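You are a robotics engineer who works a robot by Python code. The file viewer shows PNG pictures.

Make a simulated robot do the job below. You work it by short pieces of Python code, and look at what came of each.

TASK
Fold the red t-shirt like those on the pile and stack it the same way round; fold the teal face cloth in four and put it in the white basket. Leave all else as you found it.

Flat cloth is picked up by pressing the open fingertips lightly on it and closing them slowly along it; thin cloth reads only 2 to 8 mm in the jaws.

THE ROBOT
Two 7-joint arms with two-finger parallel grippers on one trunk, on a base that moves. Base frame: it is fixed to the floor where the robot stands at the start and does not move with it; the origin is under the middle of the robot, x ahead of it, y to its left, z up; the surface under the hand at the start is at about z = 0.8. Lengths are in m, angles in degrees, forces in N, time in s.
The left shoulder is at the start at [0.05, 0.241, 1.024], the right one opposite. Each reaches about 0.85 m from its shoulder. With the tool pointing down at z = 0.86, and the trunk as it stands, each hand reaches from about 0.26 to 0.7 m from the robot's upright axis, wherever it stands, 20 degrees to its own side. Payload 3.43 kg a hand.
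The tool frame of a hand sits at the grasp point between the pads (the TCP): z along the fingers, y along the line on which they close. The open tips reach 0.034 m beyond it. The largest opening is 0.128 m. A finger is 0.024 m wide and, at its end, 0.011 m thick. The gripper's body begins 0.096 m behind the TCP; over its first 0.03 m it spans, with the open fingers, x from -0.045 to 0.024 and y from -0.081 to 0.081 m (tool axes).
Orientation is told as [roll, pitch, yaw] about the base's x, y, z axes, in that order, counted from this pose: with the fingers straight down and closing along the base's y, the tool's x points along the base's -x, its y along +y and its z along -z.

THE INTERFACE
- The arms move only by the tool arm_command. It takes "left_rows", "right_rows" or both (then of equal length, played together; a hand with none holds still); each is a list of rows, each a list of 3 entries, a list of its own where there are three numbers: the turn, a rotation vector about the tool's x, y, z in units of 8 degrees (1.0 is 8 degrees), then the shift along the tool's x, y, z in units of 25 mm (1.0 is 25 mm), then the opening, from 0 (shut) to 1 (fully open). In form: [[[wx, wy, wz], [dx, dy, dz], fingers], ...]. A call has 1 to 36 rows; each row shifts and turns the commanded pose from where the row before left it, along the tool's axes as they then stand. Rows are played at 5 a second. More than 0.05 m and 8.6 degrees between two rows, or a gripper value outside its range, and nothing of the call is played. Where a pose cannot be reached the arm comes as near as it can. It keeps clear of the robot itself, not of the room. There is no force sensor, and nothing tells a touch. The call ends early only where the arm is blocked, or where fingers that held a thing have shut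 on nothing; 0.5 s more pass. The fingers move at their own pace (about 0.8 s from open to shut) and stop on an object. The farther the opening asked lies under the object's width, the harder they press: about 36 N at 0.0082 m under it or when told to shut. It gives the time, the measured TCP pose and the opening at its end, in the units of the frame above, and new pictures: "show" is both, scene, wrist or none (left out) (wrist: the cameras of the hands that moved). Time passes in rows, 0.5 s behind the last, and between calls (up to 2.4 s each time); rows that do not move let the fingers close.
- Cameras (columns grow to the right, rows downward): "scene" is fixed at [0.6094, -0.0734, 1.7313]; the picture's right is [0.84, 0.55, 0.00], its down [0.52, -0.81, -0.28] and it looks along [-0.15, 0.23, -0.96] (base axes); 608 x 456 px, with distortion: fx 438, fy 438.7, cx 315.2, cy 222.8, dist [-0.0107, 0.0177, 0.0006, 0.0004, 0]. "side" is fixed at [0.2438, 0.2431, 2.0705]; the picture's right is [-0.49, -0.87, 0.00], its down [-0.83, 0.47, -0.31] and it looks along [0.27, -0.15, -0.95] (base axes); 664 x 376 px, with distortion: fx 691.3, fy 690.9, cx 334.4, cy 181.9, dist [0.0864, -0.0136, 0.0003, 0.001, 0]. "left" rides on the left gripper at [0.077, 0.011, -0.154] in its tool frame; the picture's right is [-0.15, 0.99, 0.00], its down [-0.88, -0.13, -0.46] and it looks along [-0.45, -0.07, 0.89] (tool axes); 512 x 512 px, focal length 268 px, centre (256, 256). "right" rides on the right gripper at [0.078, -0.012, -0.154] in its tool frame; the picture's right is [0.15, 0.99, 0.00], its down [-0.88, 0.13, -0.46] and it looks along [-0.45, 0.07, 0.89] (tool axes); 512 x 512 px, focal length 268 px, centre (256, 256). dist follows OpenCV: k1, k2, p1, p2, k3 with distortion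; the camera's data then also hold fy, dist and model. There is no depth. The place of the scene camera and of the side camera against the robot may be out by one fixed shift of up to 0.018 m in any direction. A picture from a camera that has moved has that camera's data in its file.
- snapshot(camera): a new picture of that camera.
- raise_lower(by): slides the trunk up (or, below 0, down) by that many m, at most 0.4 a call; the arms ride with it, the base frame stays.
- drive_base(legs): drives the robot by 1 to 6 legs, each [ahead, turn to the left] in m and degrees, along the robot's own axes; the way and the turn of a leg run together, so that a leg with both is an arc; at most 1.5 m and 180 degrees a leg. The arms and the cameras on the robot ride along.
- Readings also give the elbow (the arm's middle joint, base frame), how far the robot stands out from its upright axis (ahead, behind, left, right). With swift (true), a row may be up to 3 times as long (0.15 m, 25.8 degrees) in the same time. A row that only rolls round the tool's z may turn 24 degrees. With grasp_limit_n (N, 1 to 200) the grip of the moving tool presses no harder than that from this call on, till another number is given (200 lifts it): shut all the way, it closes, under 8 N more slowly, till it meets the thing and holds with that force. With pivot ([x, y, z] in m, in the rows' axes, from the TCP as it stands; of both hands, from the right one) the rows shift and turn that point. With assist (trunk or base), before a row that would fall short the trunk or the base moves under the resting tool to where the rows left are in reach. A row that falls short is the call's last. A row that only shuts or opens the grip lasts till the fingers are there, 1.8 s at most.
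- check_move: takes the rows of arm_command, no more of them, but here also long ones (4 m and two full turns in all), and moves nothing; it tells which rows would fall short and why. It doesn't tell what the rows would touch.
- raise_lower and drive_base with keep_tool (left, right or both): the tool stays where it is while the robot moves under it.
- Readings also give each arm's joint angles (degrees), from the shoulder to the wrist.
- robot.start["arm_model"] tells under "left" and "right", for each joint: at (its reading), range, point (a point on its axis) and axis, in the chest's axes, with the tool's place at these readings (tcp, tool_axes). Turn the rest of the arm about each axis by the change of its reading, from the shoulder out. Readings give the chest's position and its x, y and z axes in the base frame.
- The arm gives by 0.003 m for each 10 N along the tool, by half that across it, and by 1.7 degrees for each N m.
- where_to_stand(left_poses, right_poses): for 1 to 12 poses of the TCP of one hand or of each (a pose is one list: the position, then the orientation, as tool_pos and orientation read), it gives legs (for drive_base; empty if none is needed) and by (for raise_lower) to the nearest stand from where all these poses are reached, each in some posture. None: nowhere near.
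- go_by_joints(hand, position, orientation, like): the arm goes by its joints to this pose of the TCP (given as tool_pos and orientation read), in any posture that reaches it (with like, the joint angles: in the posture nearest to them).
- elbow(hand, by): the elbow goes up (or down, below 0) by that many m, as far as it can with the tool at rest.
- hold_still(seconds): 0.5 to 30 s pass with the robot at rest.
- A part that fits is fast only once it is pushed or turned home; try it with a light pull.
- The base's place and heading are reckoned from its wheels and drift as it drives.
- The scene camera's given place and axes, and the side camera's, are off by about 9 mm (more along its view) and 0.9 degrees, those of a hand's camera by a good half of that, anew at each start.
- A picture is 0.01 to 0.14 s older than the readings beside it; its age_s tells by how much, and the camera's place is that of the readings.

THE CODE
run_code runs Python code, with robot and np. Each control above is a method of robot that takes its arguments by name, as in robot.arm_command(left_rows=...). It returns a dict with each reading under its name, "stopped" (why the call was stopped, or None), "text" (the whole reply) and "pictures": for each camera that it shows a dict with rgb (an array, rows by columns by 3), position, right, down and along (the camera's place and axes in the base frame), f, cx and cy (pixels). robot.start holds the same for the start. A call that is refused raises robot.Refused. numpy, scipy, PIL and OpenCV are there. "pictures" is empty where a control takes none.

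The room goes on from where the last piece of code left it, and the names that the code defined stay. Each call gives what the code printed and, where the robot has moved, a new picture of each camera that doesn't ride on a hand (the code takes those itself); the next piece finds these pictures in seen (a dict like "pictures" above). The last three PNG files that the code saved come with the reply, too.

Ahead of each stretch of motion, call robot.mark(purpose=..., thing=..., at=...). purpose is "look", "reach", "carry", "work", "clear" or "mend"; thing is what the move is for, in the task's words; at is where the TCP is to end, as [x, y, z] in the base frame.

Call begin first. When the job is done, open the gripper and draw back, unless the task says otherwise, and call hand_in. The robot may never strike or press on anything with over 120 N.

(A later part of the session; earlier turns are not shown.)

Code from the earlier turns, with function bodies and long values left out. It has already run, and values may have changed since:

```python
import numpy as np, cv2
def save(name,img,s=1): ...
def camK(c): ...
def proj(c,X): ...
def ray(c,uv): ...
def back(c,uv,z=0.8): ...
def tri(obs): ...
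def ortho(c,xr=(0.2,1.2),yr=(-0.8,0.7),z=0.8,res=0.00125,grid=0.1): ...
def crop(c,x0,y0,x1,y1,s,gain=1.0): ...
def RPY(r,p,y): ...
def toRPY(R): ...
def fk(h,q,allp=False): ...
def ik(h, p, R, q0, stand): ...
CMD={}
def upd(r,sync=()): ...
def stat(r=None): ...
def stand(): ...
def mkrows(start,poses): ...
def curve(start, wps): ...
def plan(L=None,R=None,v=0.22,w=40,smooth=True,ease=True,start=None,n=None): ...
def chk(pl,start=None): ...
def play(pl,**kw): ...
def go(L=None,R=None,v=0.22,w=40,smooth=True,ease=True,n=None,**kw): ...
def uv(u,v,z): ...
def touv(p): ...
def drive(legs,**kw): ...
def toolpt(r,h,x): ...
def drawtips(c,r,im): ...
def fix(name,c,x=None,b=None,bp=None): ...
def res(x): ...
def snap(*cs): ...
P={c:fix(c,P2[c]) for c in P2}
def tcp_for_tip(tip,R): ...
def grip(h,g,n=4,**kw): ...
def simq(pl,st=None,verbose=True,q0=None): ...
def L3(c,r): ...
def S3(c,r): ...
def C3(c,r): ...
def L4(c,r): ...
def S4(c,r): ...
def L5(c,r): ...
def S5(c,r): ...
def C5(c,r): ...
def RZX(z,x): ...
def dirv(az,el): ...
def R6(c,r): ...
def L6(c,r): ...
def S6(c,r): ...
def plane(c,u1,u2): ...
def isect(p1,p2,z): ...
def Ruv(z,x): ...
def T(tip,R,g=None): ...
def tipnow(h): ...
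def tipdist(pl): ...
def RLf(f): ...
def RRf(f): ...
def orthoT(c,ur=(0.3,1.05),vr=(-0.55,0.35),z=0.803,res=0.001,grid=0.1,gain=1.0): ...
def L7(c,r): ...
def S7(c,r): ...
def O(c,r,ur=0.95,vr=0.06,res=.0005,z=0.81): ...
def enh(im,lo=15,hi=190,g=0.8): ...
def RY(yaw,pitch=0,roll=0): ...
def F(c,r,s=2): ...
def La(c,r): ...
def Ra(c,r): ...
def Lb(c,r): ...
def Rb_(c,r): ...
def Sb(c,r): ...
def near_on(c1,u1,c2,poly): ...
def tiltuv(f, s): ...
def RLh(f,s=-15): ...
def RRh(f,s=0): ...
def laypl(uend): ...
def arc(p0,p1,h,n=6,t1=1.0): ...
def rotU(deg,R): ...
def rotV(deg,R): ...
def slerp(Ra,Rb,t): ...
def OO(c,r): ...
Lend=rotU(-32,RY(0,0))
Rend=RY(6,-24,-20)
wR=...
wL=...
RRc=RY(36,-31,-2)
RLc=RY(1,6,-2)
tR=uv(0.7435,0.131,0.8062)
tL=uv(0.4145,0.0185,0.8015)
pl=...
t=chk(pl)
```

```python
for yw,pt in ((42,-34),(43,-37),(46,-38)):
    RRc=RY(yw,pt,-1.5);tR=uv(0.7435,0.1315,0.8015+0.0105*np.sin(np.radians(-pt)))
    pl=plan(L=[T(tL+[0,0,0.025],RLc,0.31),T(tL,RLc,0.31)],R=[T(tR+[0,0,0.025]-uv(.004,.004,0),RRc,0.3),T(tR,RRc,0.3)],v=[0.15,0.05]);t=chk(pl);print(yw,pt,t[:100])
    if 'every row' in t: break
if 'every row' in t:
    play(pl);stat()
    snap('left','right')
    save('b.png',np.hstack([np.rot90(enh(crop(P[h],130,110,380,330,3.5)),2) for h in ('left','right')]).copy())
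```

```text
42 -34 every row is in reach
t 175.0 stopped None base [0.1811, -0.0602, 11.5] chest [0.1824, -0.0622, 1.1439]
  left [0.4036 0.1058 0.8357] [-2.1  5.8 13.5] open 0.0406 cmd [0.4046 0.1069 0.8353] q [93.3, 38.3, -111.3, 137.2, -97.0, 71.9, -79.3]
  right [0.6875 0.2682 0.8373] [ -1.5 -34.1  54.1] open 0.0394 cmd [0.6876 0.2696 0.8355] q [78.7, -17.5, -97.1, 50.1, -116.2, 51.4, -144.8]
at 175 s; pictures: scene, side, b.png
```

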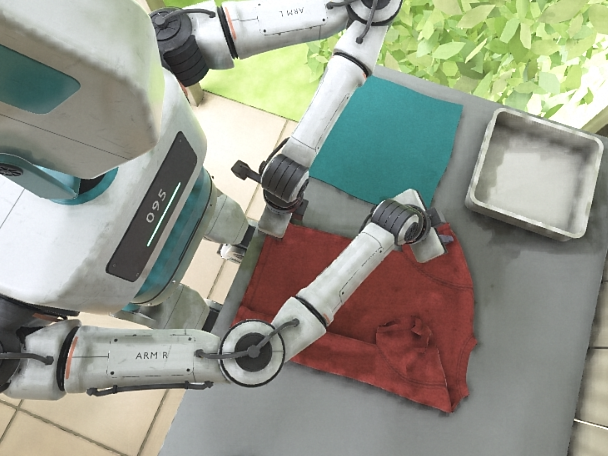

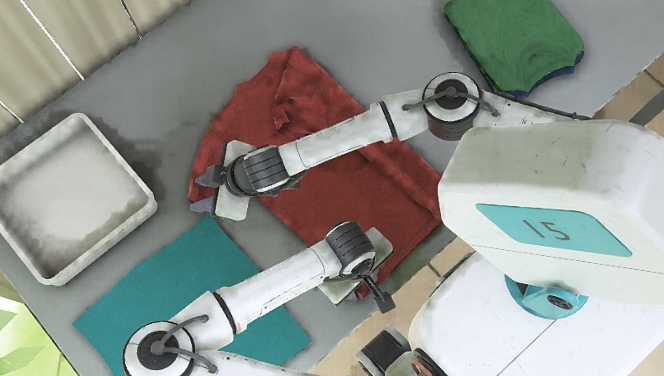

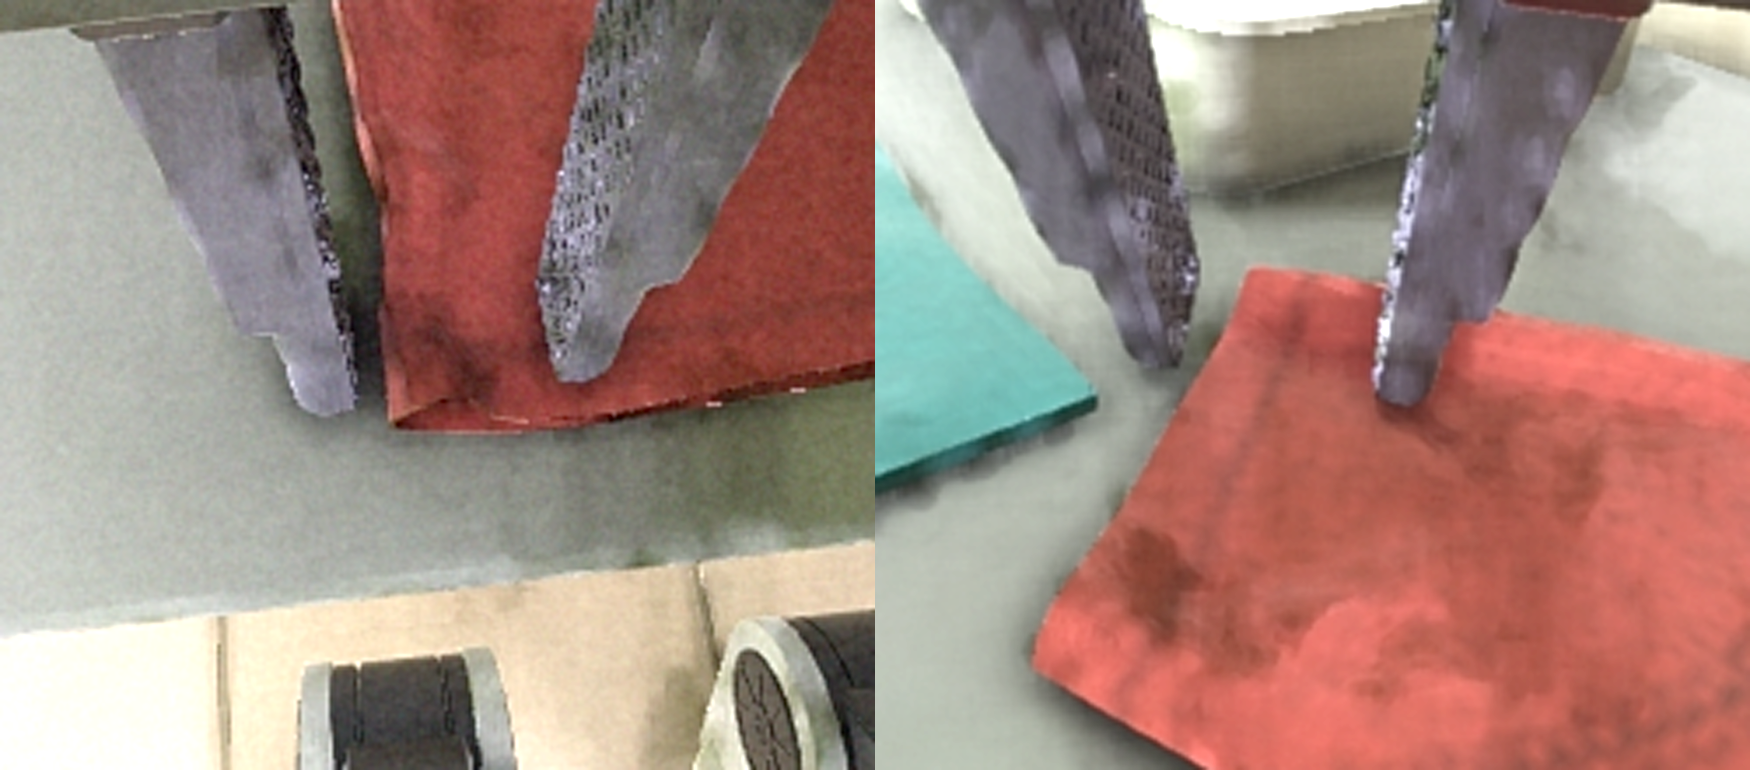

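```python
robot.mark(purpose='work',thing='left side of the red t-shirt (fold in)',at=list(uv(0.76,-0.17,0.85)))
go(L=[(CMD['left'][0]-RLc[:,1]*0.009,None,0.0)],R=[(CMD['right'][0]-RRc[:,1]*0.009,None,0.0)],n=5,ease=False);stat()
snap('left','right','scene','side')
save('b.png',np.hstack([np.rot90(enh(crop(P[h],130,110,380,330,3.5)),2) for h in ('left','right')]).copy())
save('a.png',np.hstack([orthoT(P['scene'],gain=1.3),orthoT(P['side'],gain=1.3)]))
print(touv(tipnow('left')),touv(tipnow('right')))
```

```text
t 176.4 stopped None base [0.1811, -0.0602, 11.5] chest [0.1825, -0.0623, 1.1438]
  left [0.4054 0.0973 0.8366] [-1.8  5.8 13.5] open 0.0032 cmd [0.4067 0.0982 0.8356] q [93.1, 36.0, -110.5, 136.4, -96.5, 72.3, -77.8]
  right [0.6945 0.2625 0.8377] [ -1.7 -34.3  54.2] open 0.0032 cmd [0.6948 0.2642 0.8357] q [78.9, -16.5, -97.1, 50.7, -116.0, 51.1, -145.4]
[0.4146898  0.00950743 0.80181237] [0.74942221 0.12472584 0.80756684]
at 176 s; pictures: scene, side, b.png, a.png
```

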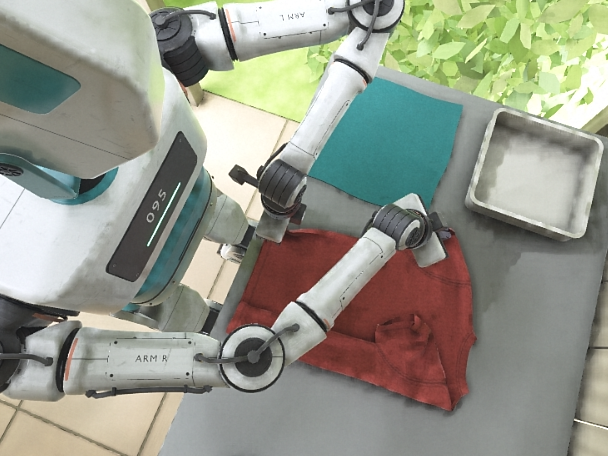

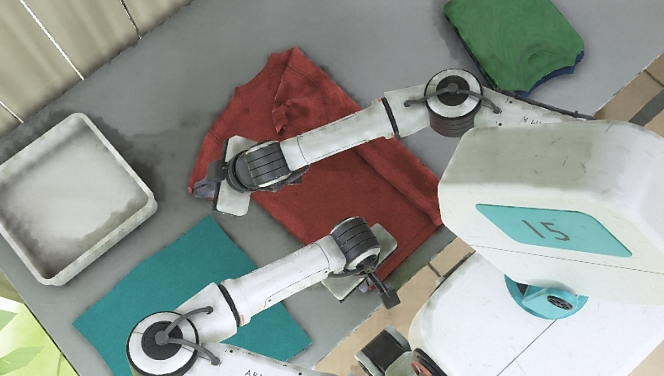

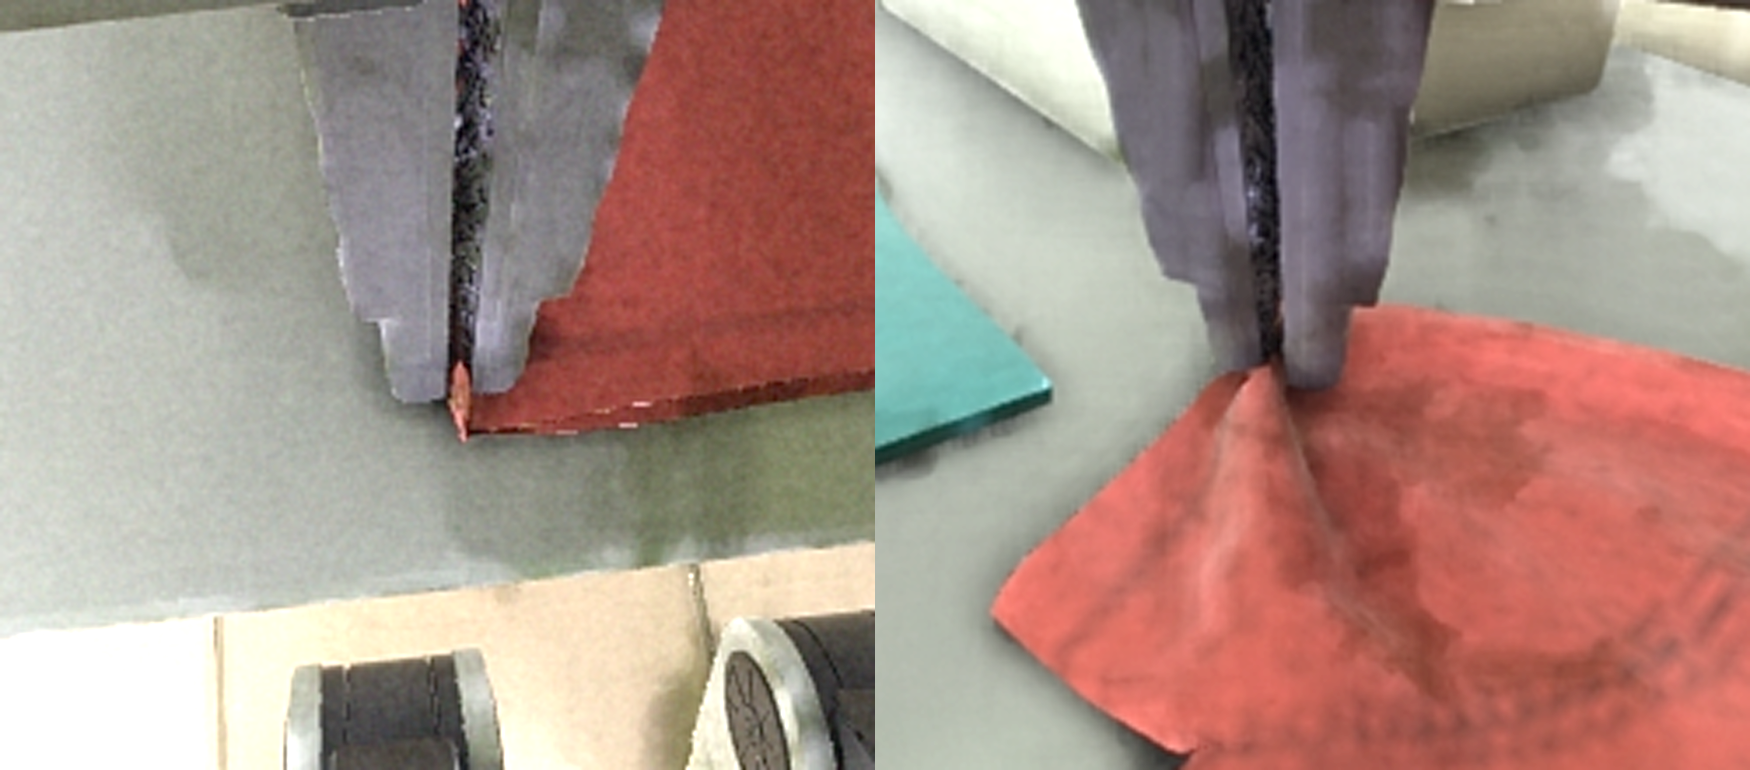

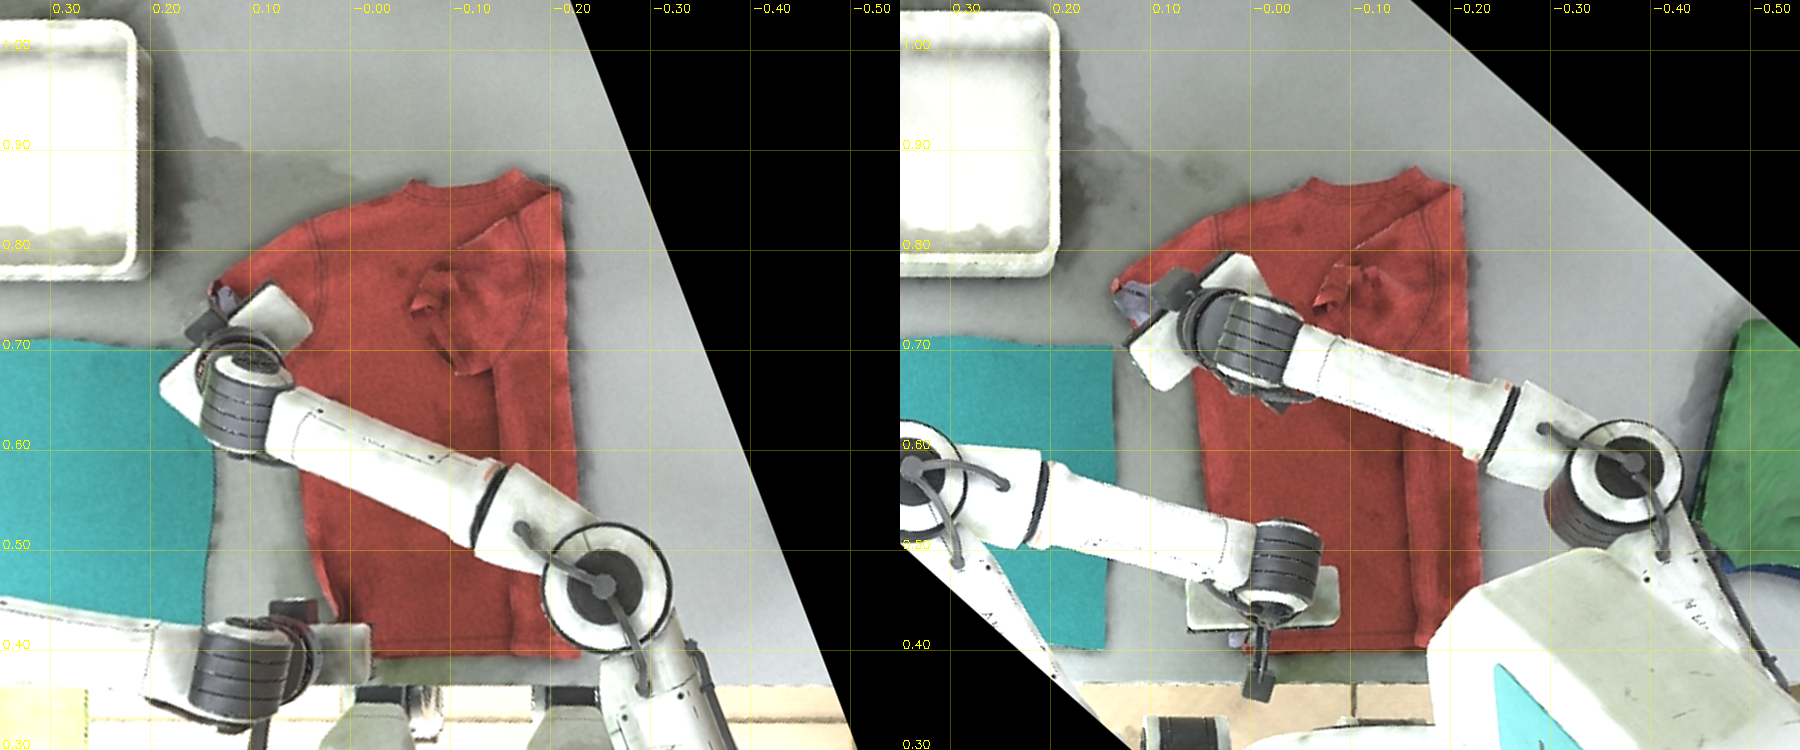

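```python
La_,Ra_=CMD['left'][1],CMD['right'][1]
Lend=RY(1,4,25);Rend=RY(-30,-14,25)
wL=[T(p,slerp(La_,Lend,t)) for p,t in arc(tipnow('left'),uv(0.417,-0.073,0.816),0.033)]
wR=[T(p,slerp(Ra_,Rend,t)) for p,t in arc(tipnow('right'),uv(0.756,-0.143,0.83),0.102)]
pl=plan(L=wL,R=wR,v=0.15);t=chk(pl);print(t,len(pl['left']))
if 'every row' in t:
    play(pl);stat()
    snap('left','right','scene','side')
    save('a.png',np.hstack([orthoT(P['scene'],gain=1.3),orthoT(P['side'],gain=1.3)]))
    save('b.png',np.hstack([np.rot90(enh(P['left']['rgb']),2),np.rot90(enh(P['right']['rgb']),2)]).copy(),1.8)
```

```text
every row is in reach 14
t 179.6 stopped None base [0.1811, -0.0602, 11.5] chest [0.1828, -0.0621, 1.1482]
  left [0.4283 0.0012 0.8469] [24.8  3.8 13.4] open 0.0032 cmd [0.4284 0.0025 0.8467] q [94.5, -7.1, -109.4, 105.0, -77.9, 91.3, -69.5]
  right [0.7575 0.0052 0.8614] [ 24.9 -14.4 -17.8] open 0.0029 cmd [0.7577 0.0073 0.8599] q [76.6, 27.2, -85.9, 90.2, -117.4, 63.7, -87.4]
at 180 s; pictures: scene, side, a.png, b.png
```

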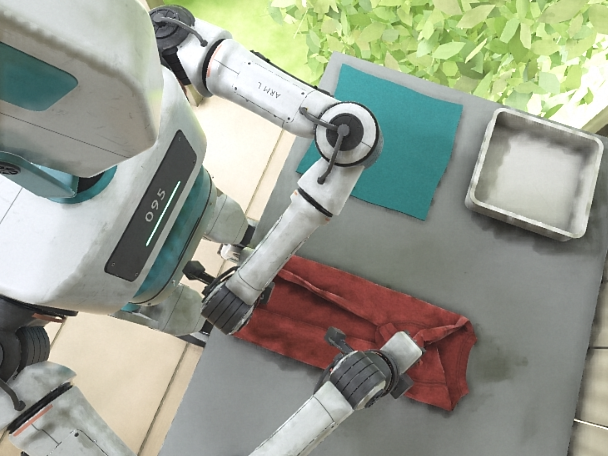

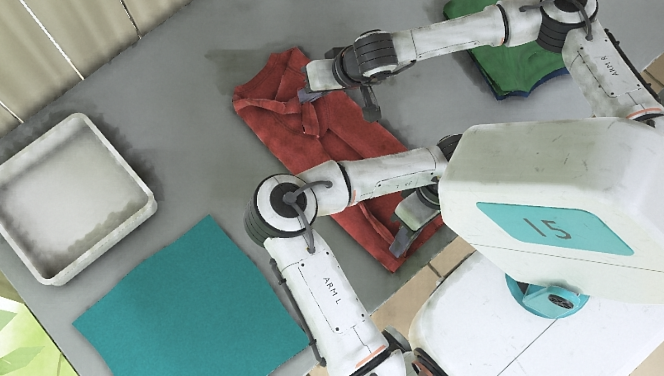

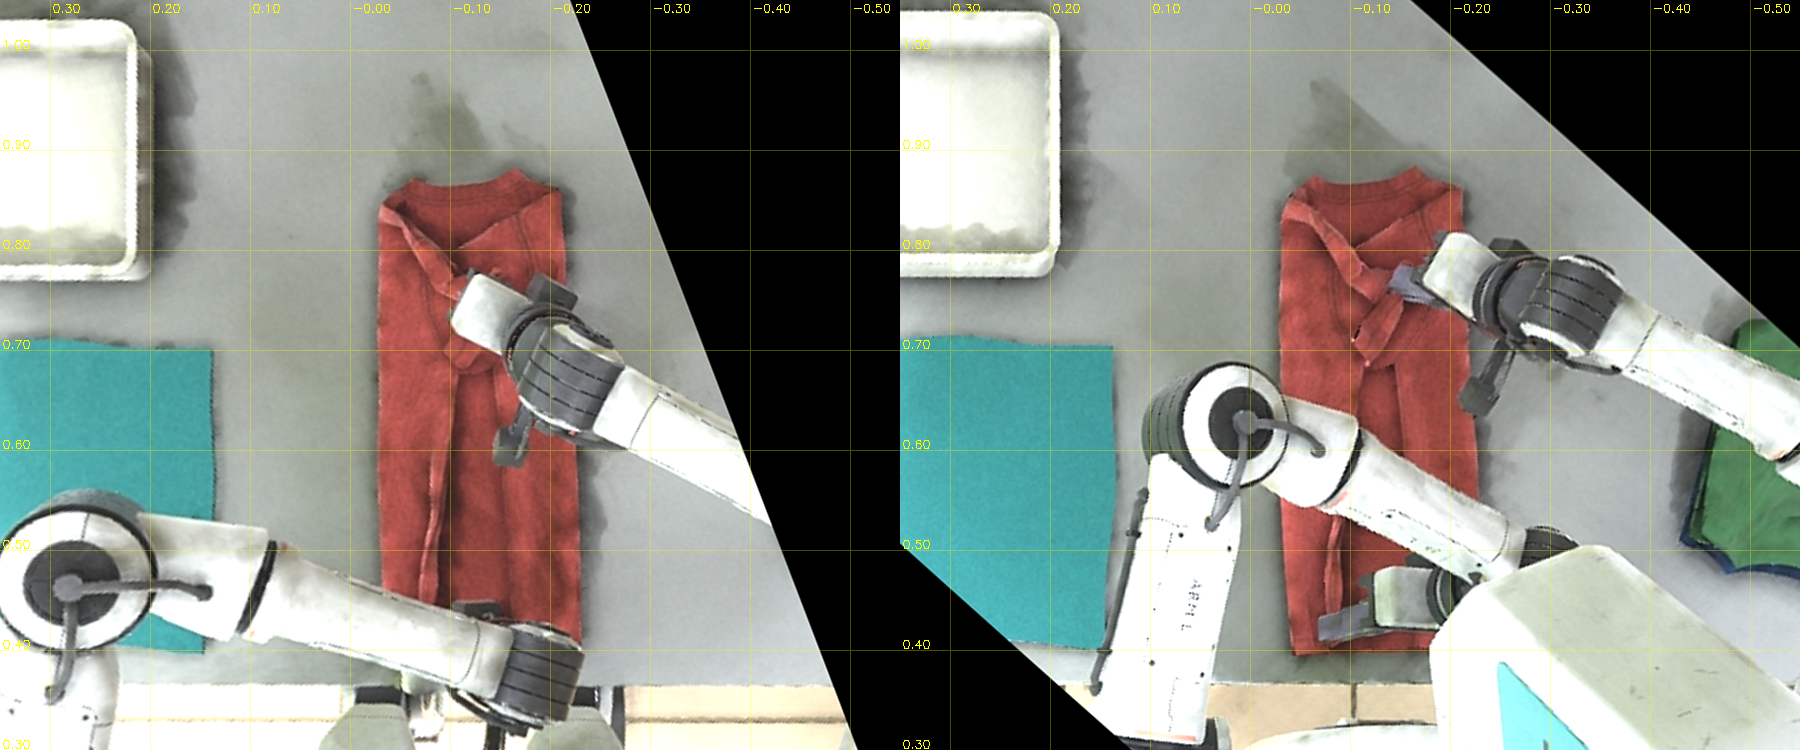

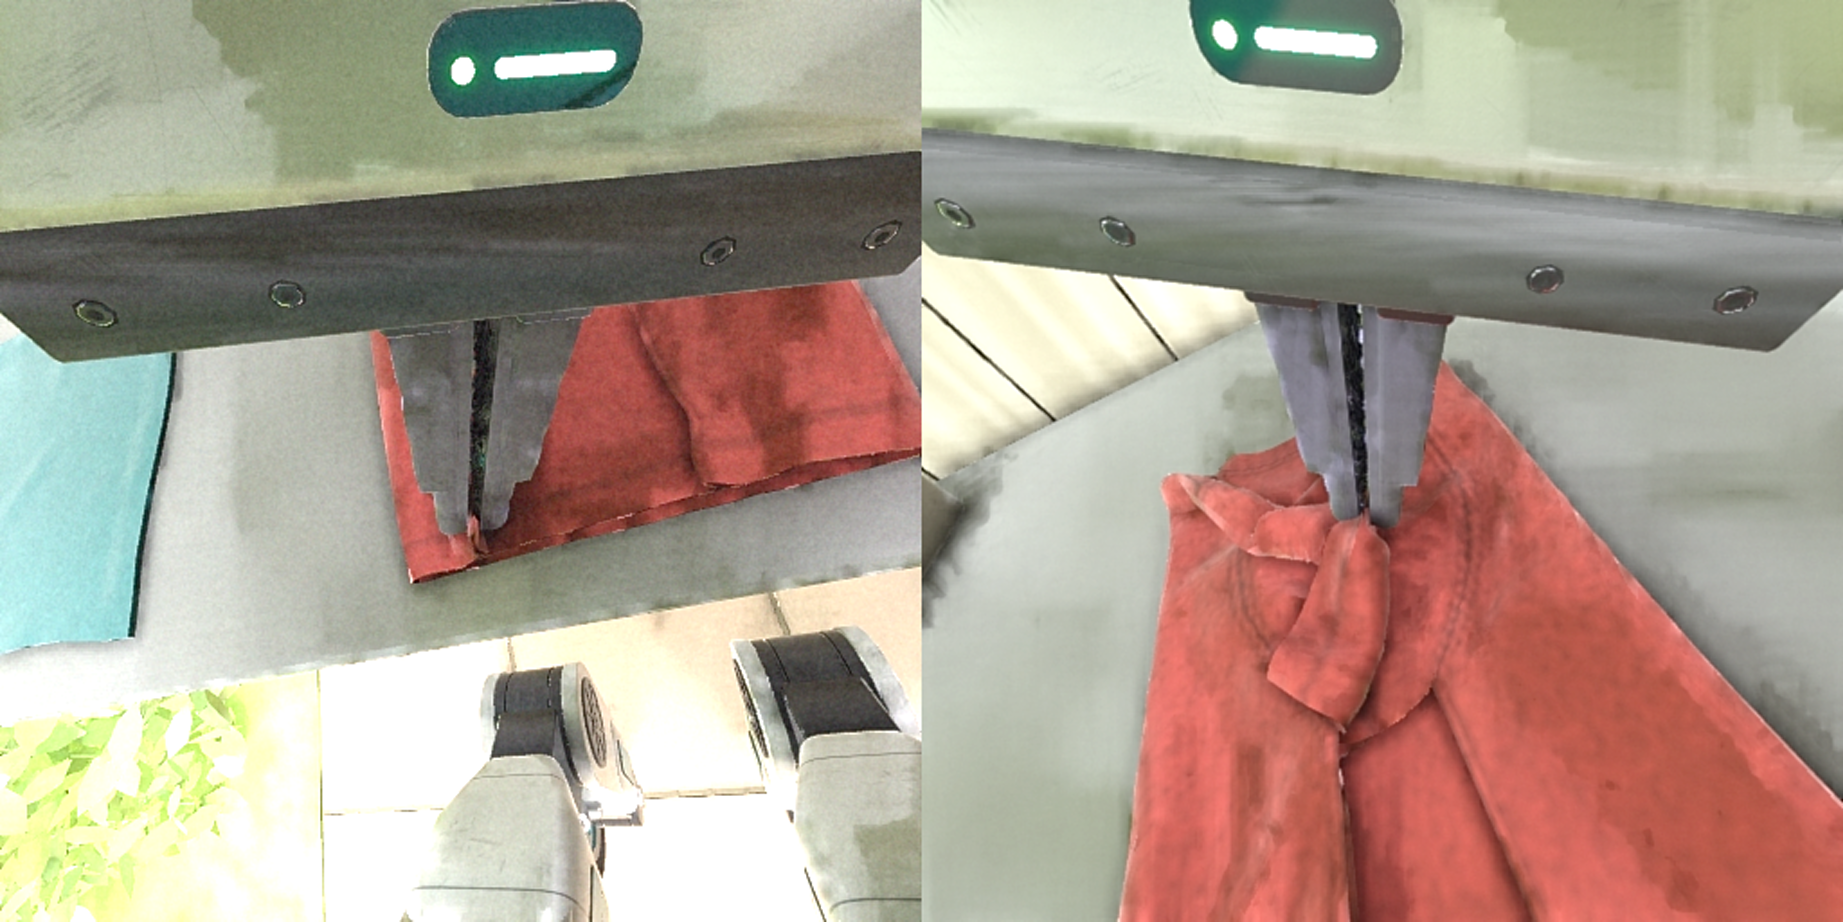

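```python
go(R=[T(uv(0.759,-0.10,0.868),Rend),T(uv(0.761,-0.075,0.878),Rend),T(uv(0.761,-0.108,0.858),Rend),T(uv(0.761,-0.121,0.833),Rend)],
   L=[T(uv(0.417,-0.06,0.828),Lend),T(uv(0.417,-0.048,0.832),Lend),T(uv(0.417,-0.058,0.825),Lend),T(uv(0.417,-0.063,0.816),Lend)],v=0.11)
robot.mark(purpose='clear',thing='left side of the red t-shirt',at=list(uv(0.76,-0.13,0.87)))
go(L=[T(uv(0.417,-0.065,0.823),Lend,0.2)],R=[T(uv(0.761,-0.122,0.838),Rend,0.2)],n=3,ease=False);stat()
snap('left','right','scene','side')
save('a.png',np.hstack([orthoT(c,(0.35,0.92),(-0.3,0.05),0.812,0.0007,0.05,1.6) for c in (P['scene'],P['side'])]))
save('b.png',np.hstack([np.rot90(enh(P['left']['rgb']),2),np.rot90(enh(P['right']['rgb']),2)]).copy(),1.8)
```

```text
t 182.8 stopped None base [0.1811, -0.0602, 11.5] chest [0.1828, -0.0621, 1.1482]
  left [0.4267 0.0094 0.8544] [24.9  3.8 13.3] open 0.0256 cmd [0.4267 0.0103 0.8537] q [95.3, -5.4, -108.7, 107.0, -77.5, 91.9, -69.3]
  right [0.7583 0.0274 0.8696] [ 25.  -14.1 -17.7] open 0.0259 cmd [0.7582 0.0288 0.8679] q [77.6, 23.5, -85.6, 87.2, -116.7, 64.5, -87.1]
at 183 s; pictures: scene, side, a.png, b.png
```

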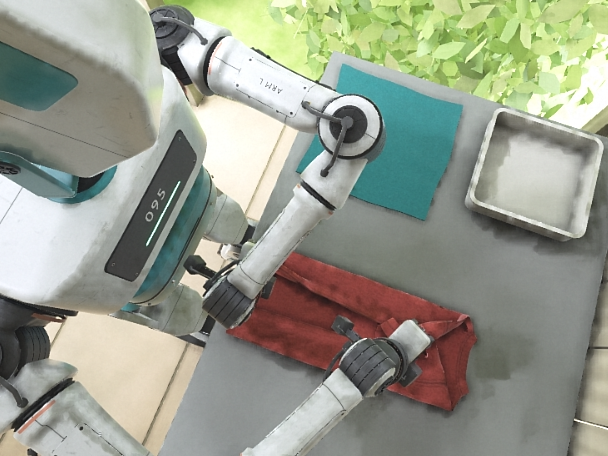

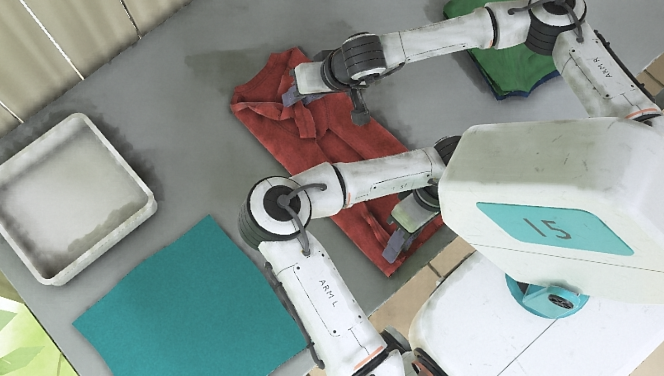

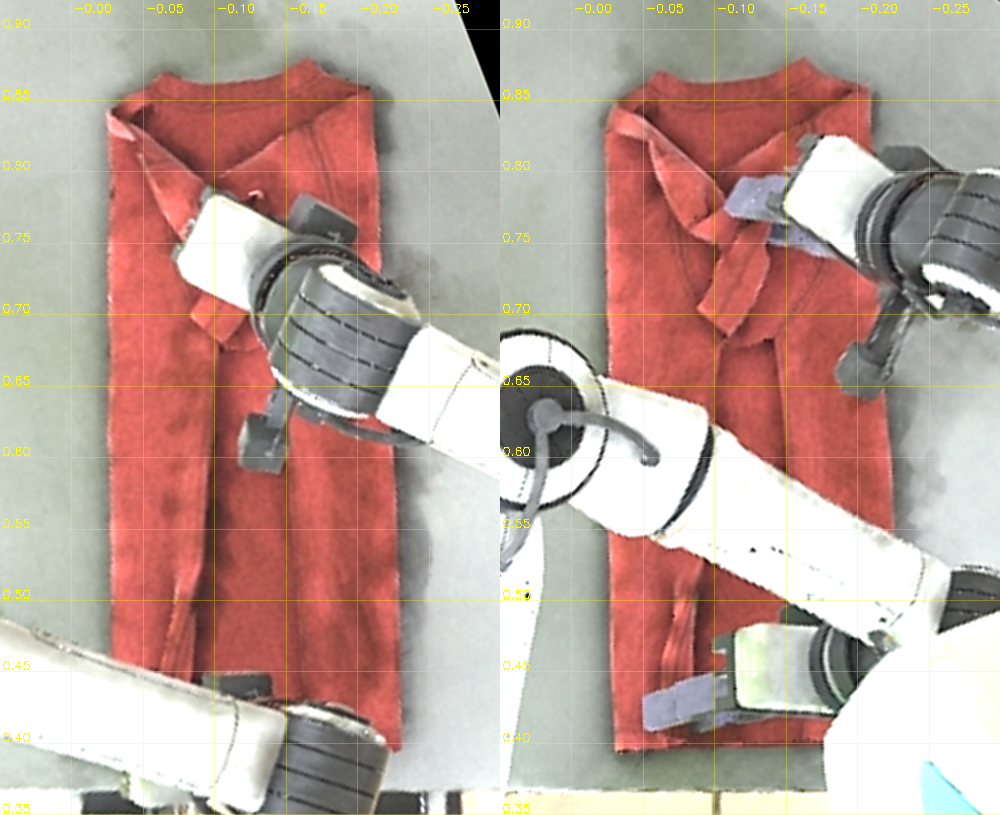

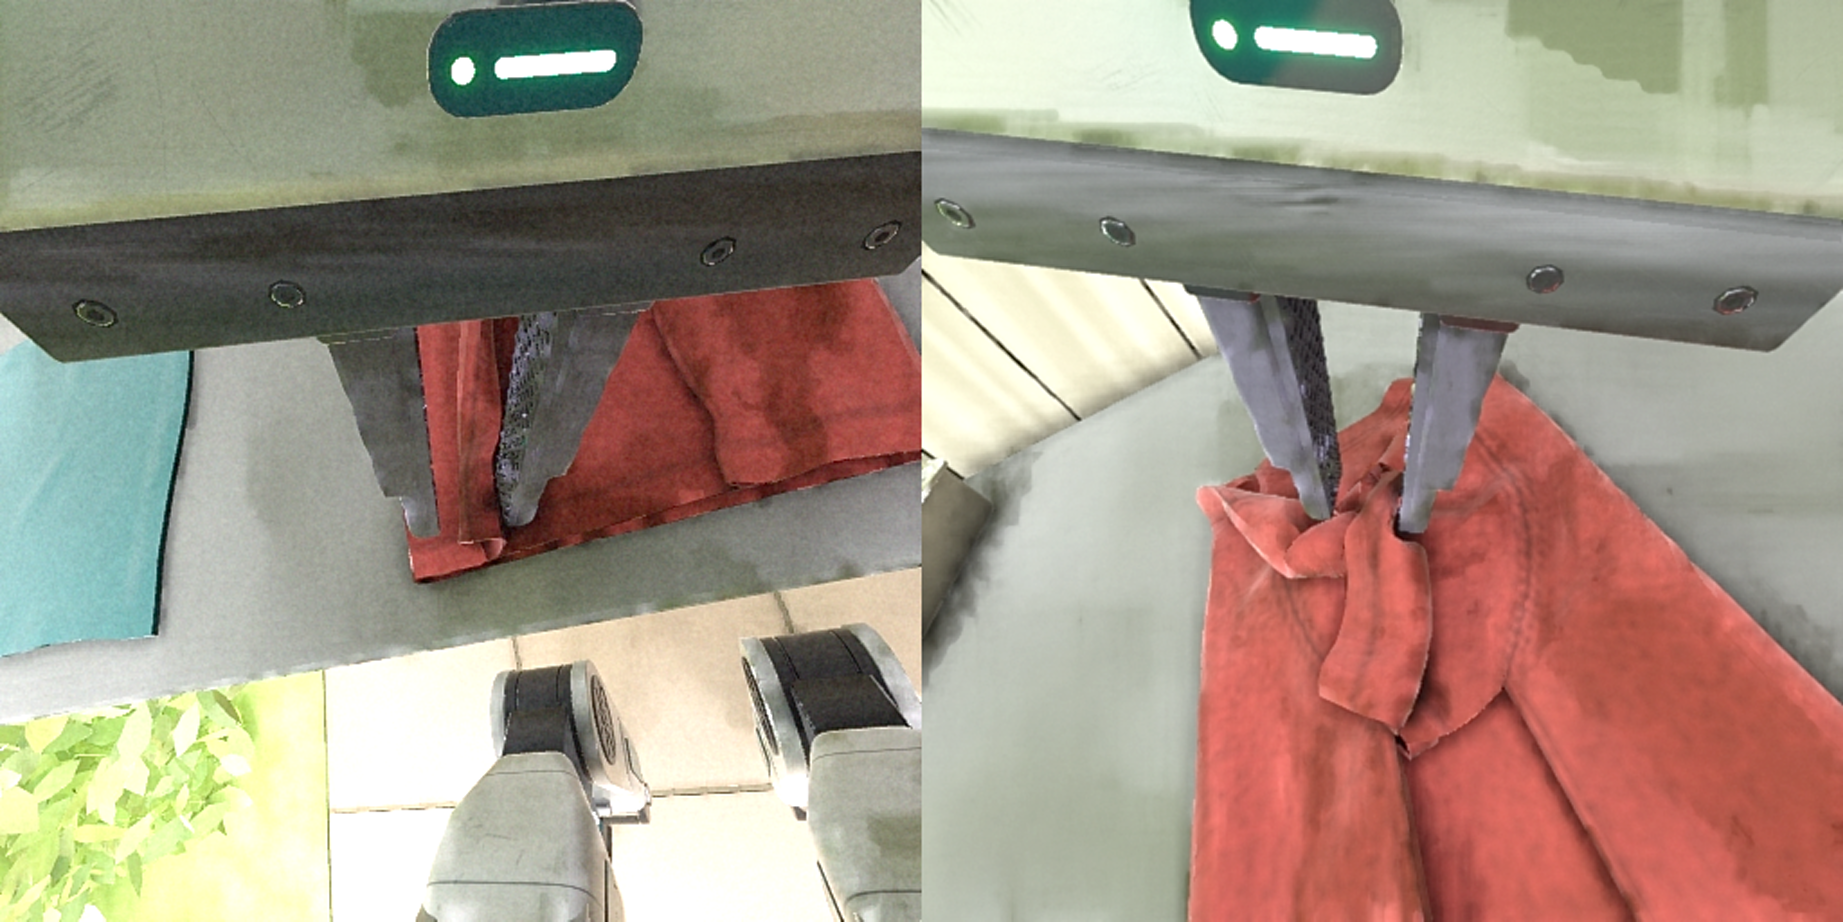

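```python
snap('scene','side','left','right')
print(stat())
save('a.png',P['scene']['rgb'],2)
save('b.png',P['side']['rgb'],2)
save('c.png',np.hstack([P['left']['rgb'][::-1,::-1],P['right']['rgb'][::-1,::-1]]),1.8)
```

```text
t 182.8 stopped None base [0.1811, -0.0602, 11.5] chest [0.1828, -0.0621, 1.1482]
  left [0.4267 0.0094 0.8544] [24.9  3.8 13.3] open 0.0256 cmd [0.4267 0.0103 0.8537] q [95.3, -5.4, -108.7, 107.0, -77.5, 91.9, -69.3]
  right [0.7583 0.0274 0.8696] [ 25.  -14.1 -17.7] open 0.0259 cmd [0.7582 0.0288 0.8679] q [77.6, 23.5, -85.6, 87.2, -116.7, 64.5, -87.1]
None
at 183 s; pictures: a.png, b.png, c.png
```

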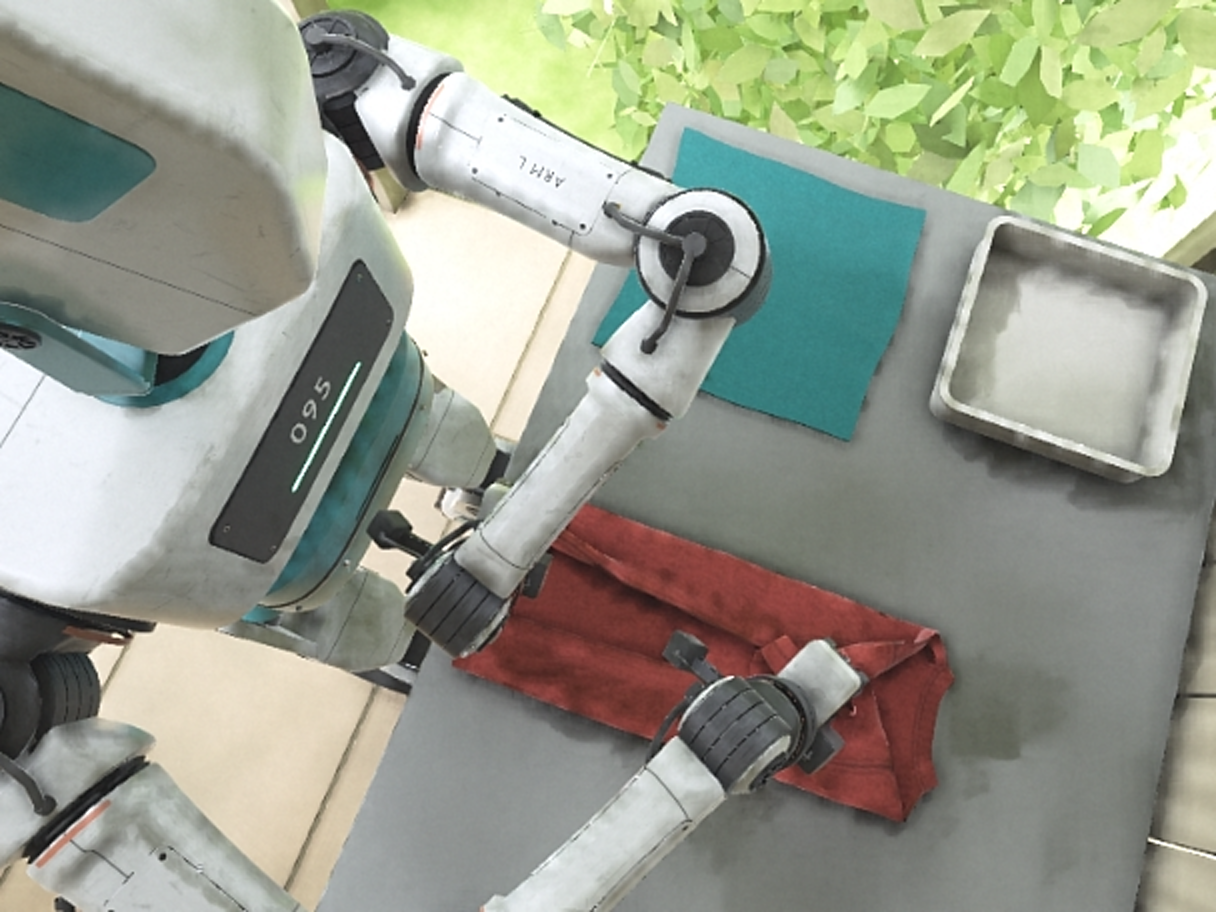

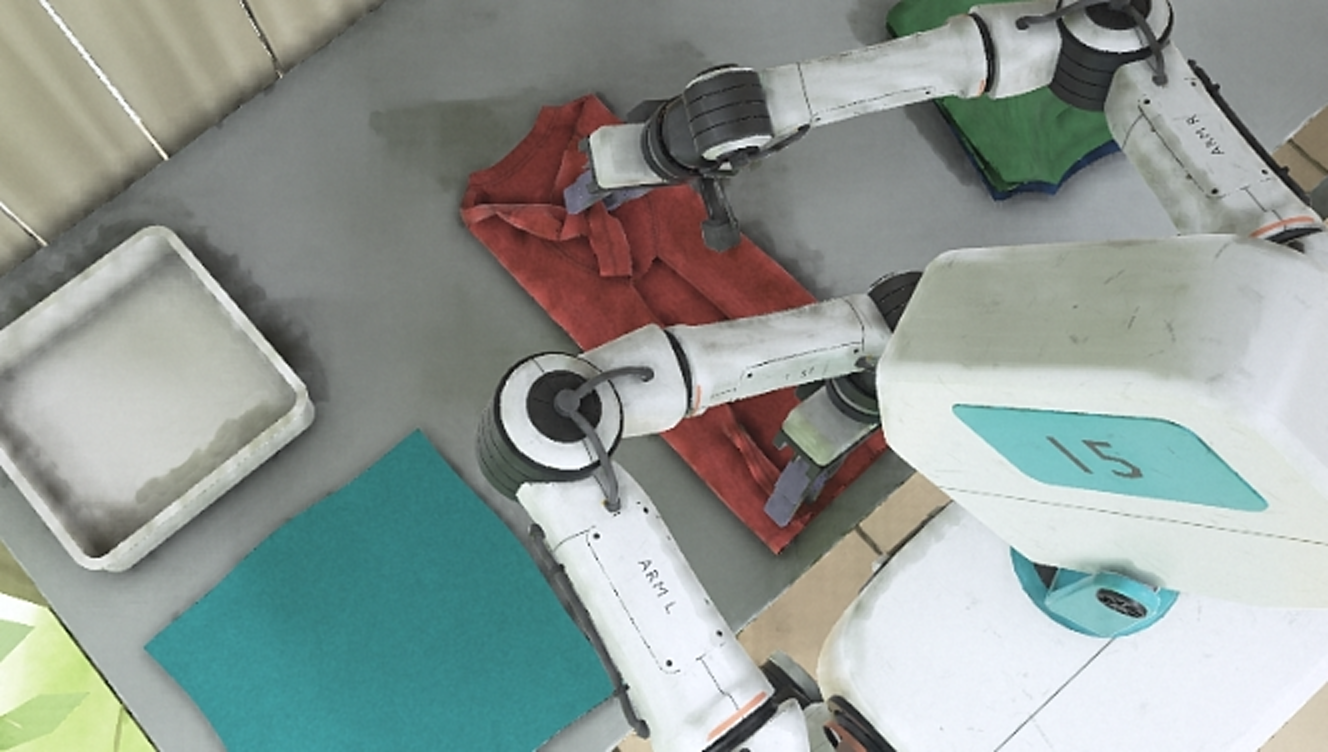

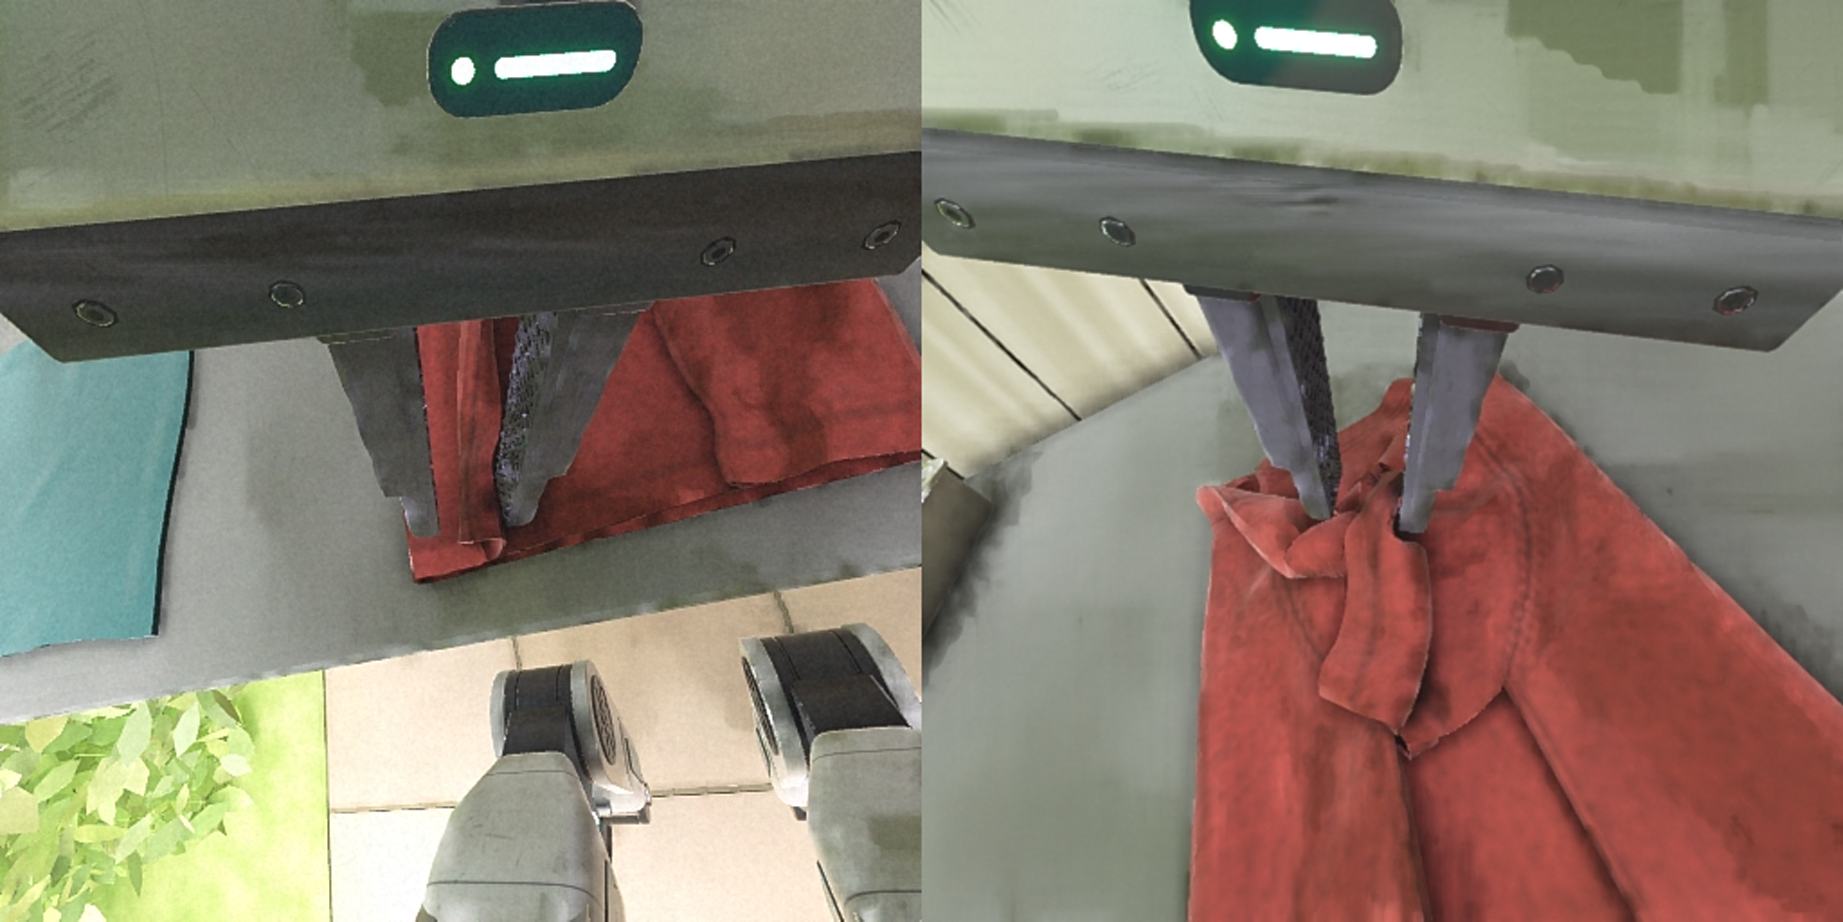

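```python
save('a.png',orthoT(P['side'],(0.35,0.95),(-0.3,0.05),z=0.815,res=0.0005,grid=0.05,gain=1.4))
c=P['right'];im=c['rgb'][::-1,::-1]
save('b.png',im[180:460,130:380].copy(),4)
save('c.png',np.hstack([orthoT(P['right'],(0.6,0.92),(-0.26,0.02),z=0.82,res=0.0004,grid=0.05),orthoT(P['scene'],(0.6,0.92),(-0.26,0.02),z=0.82,res=0.0004,grid=0.05,gain=1.3)]))
```

```text
at 183 s; pictures: a.png, b.png, c.png
```

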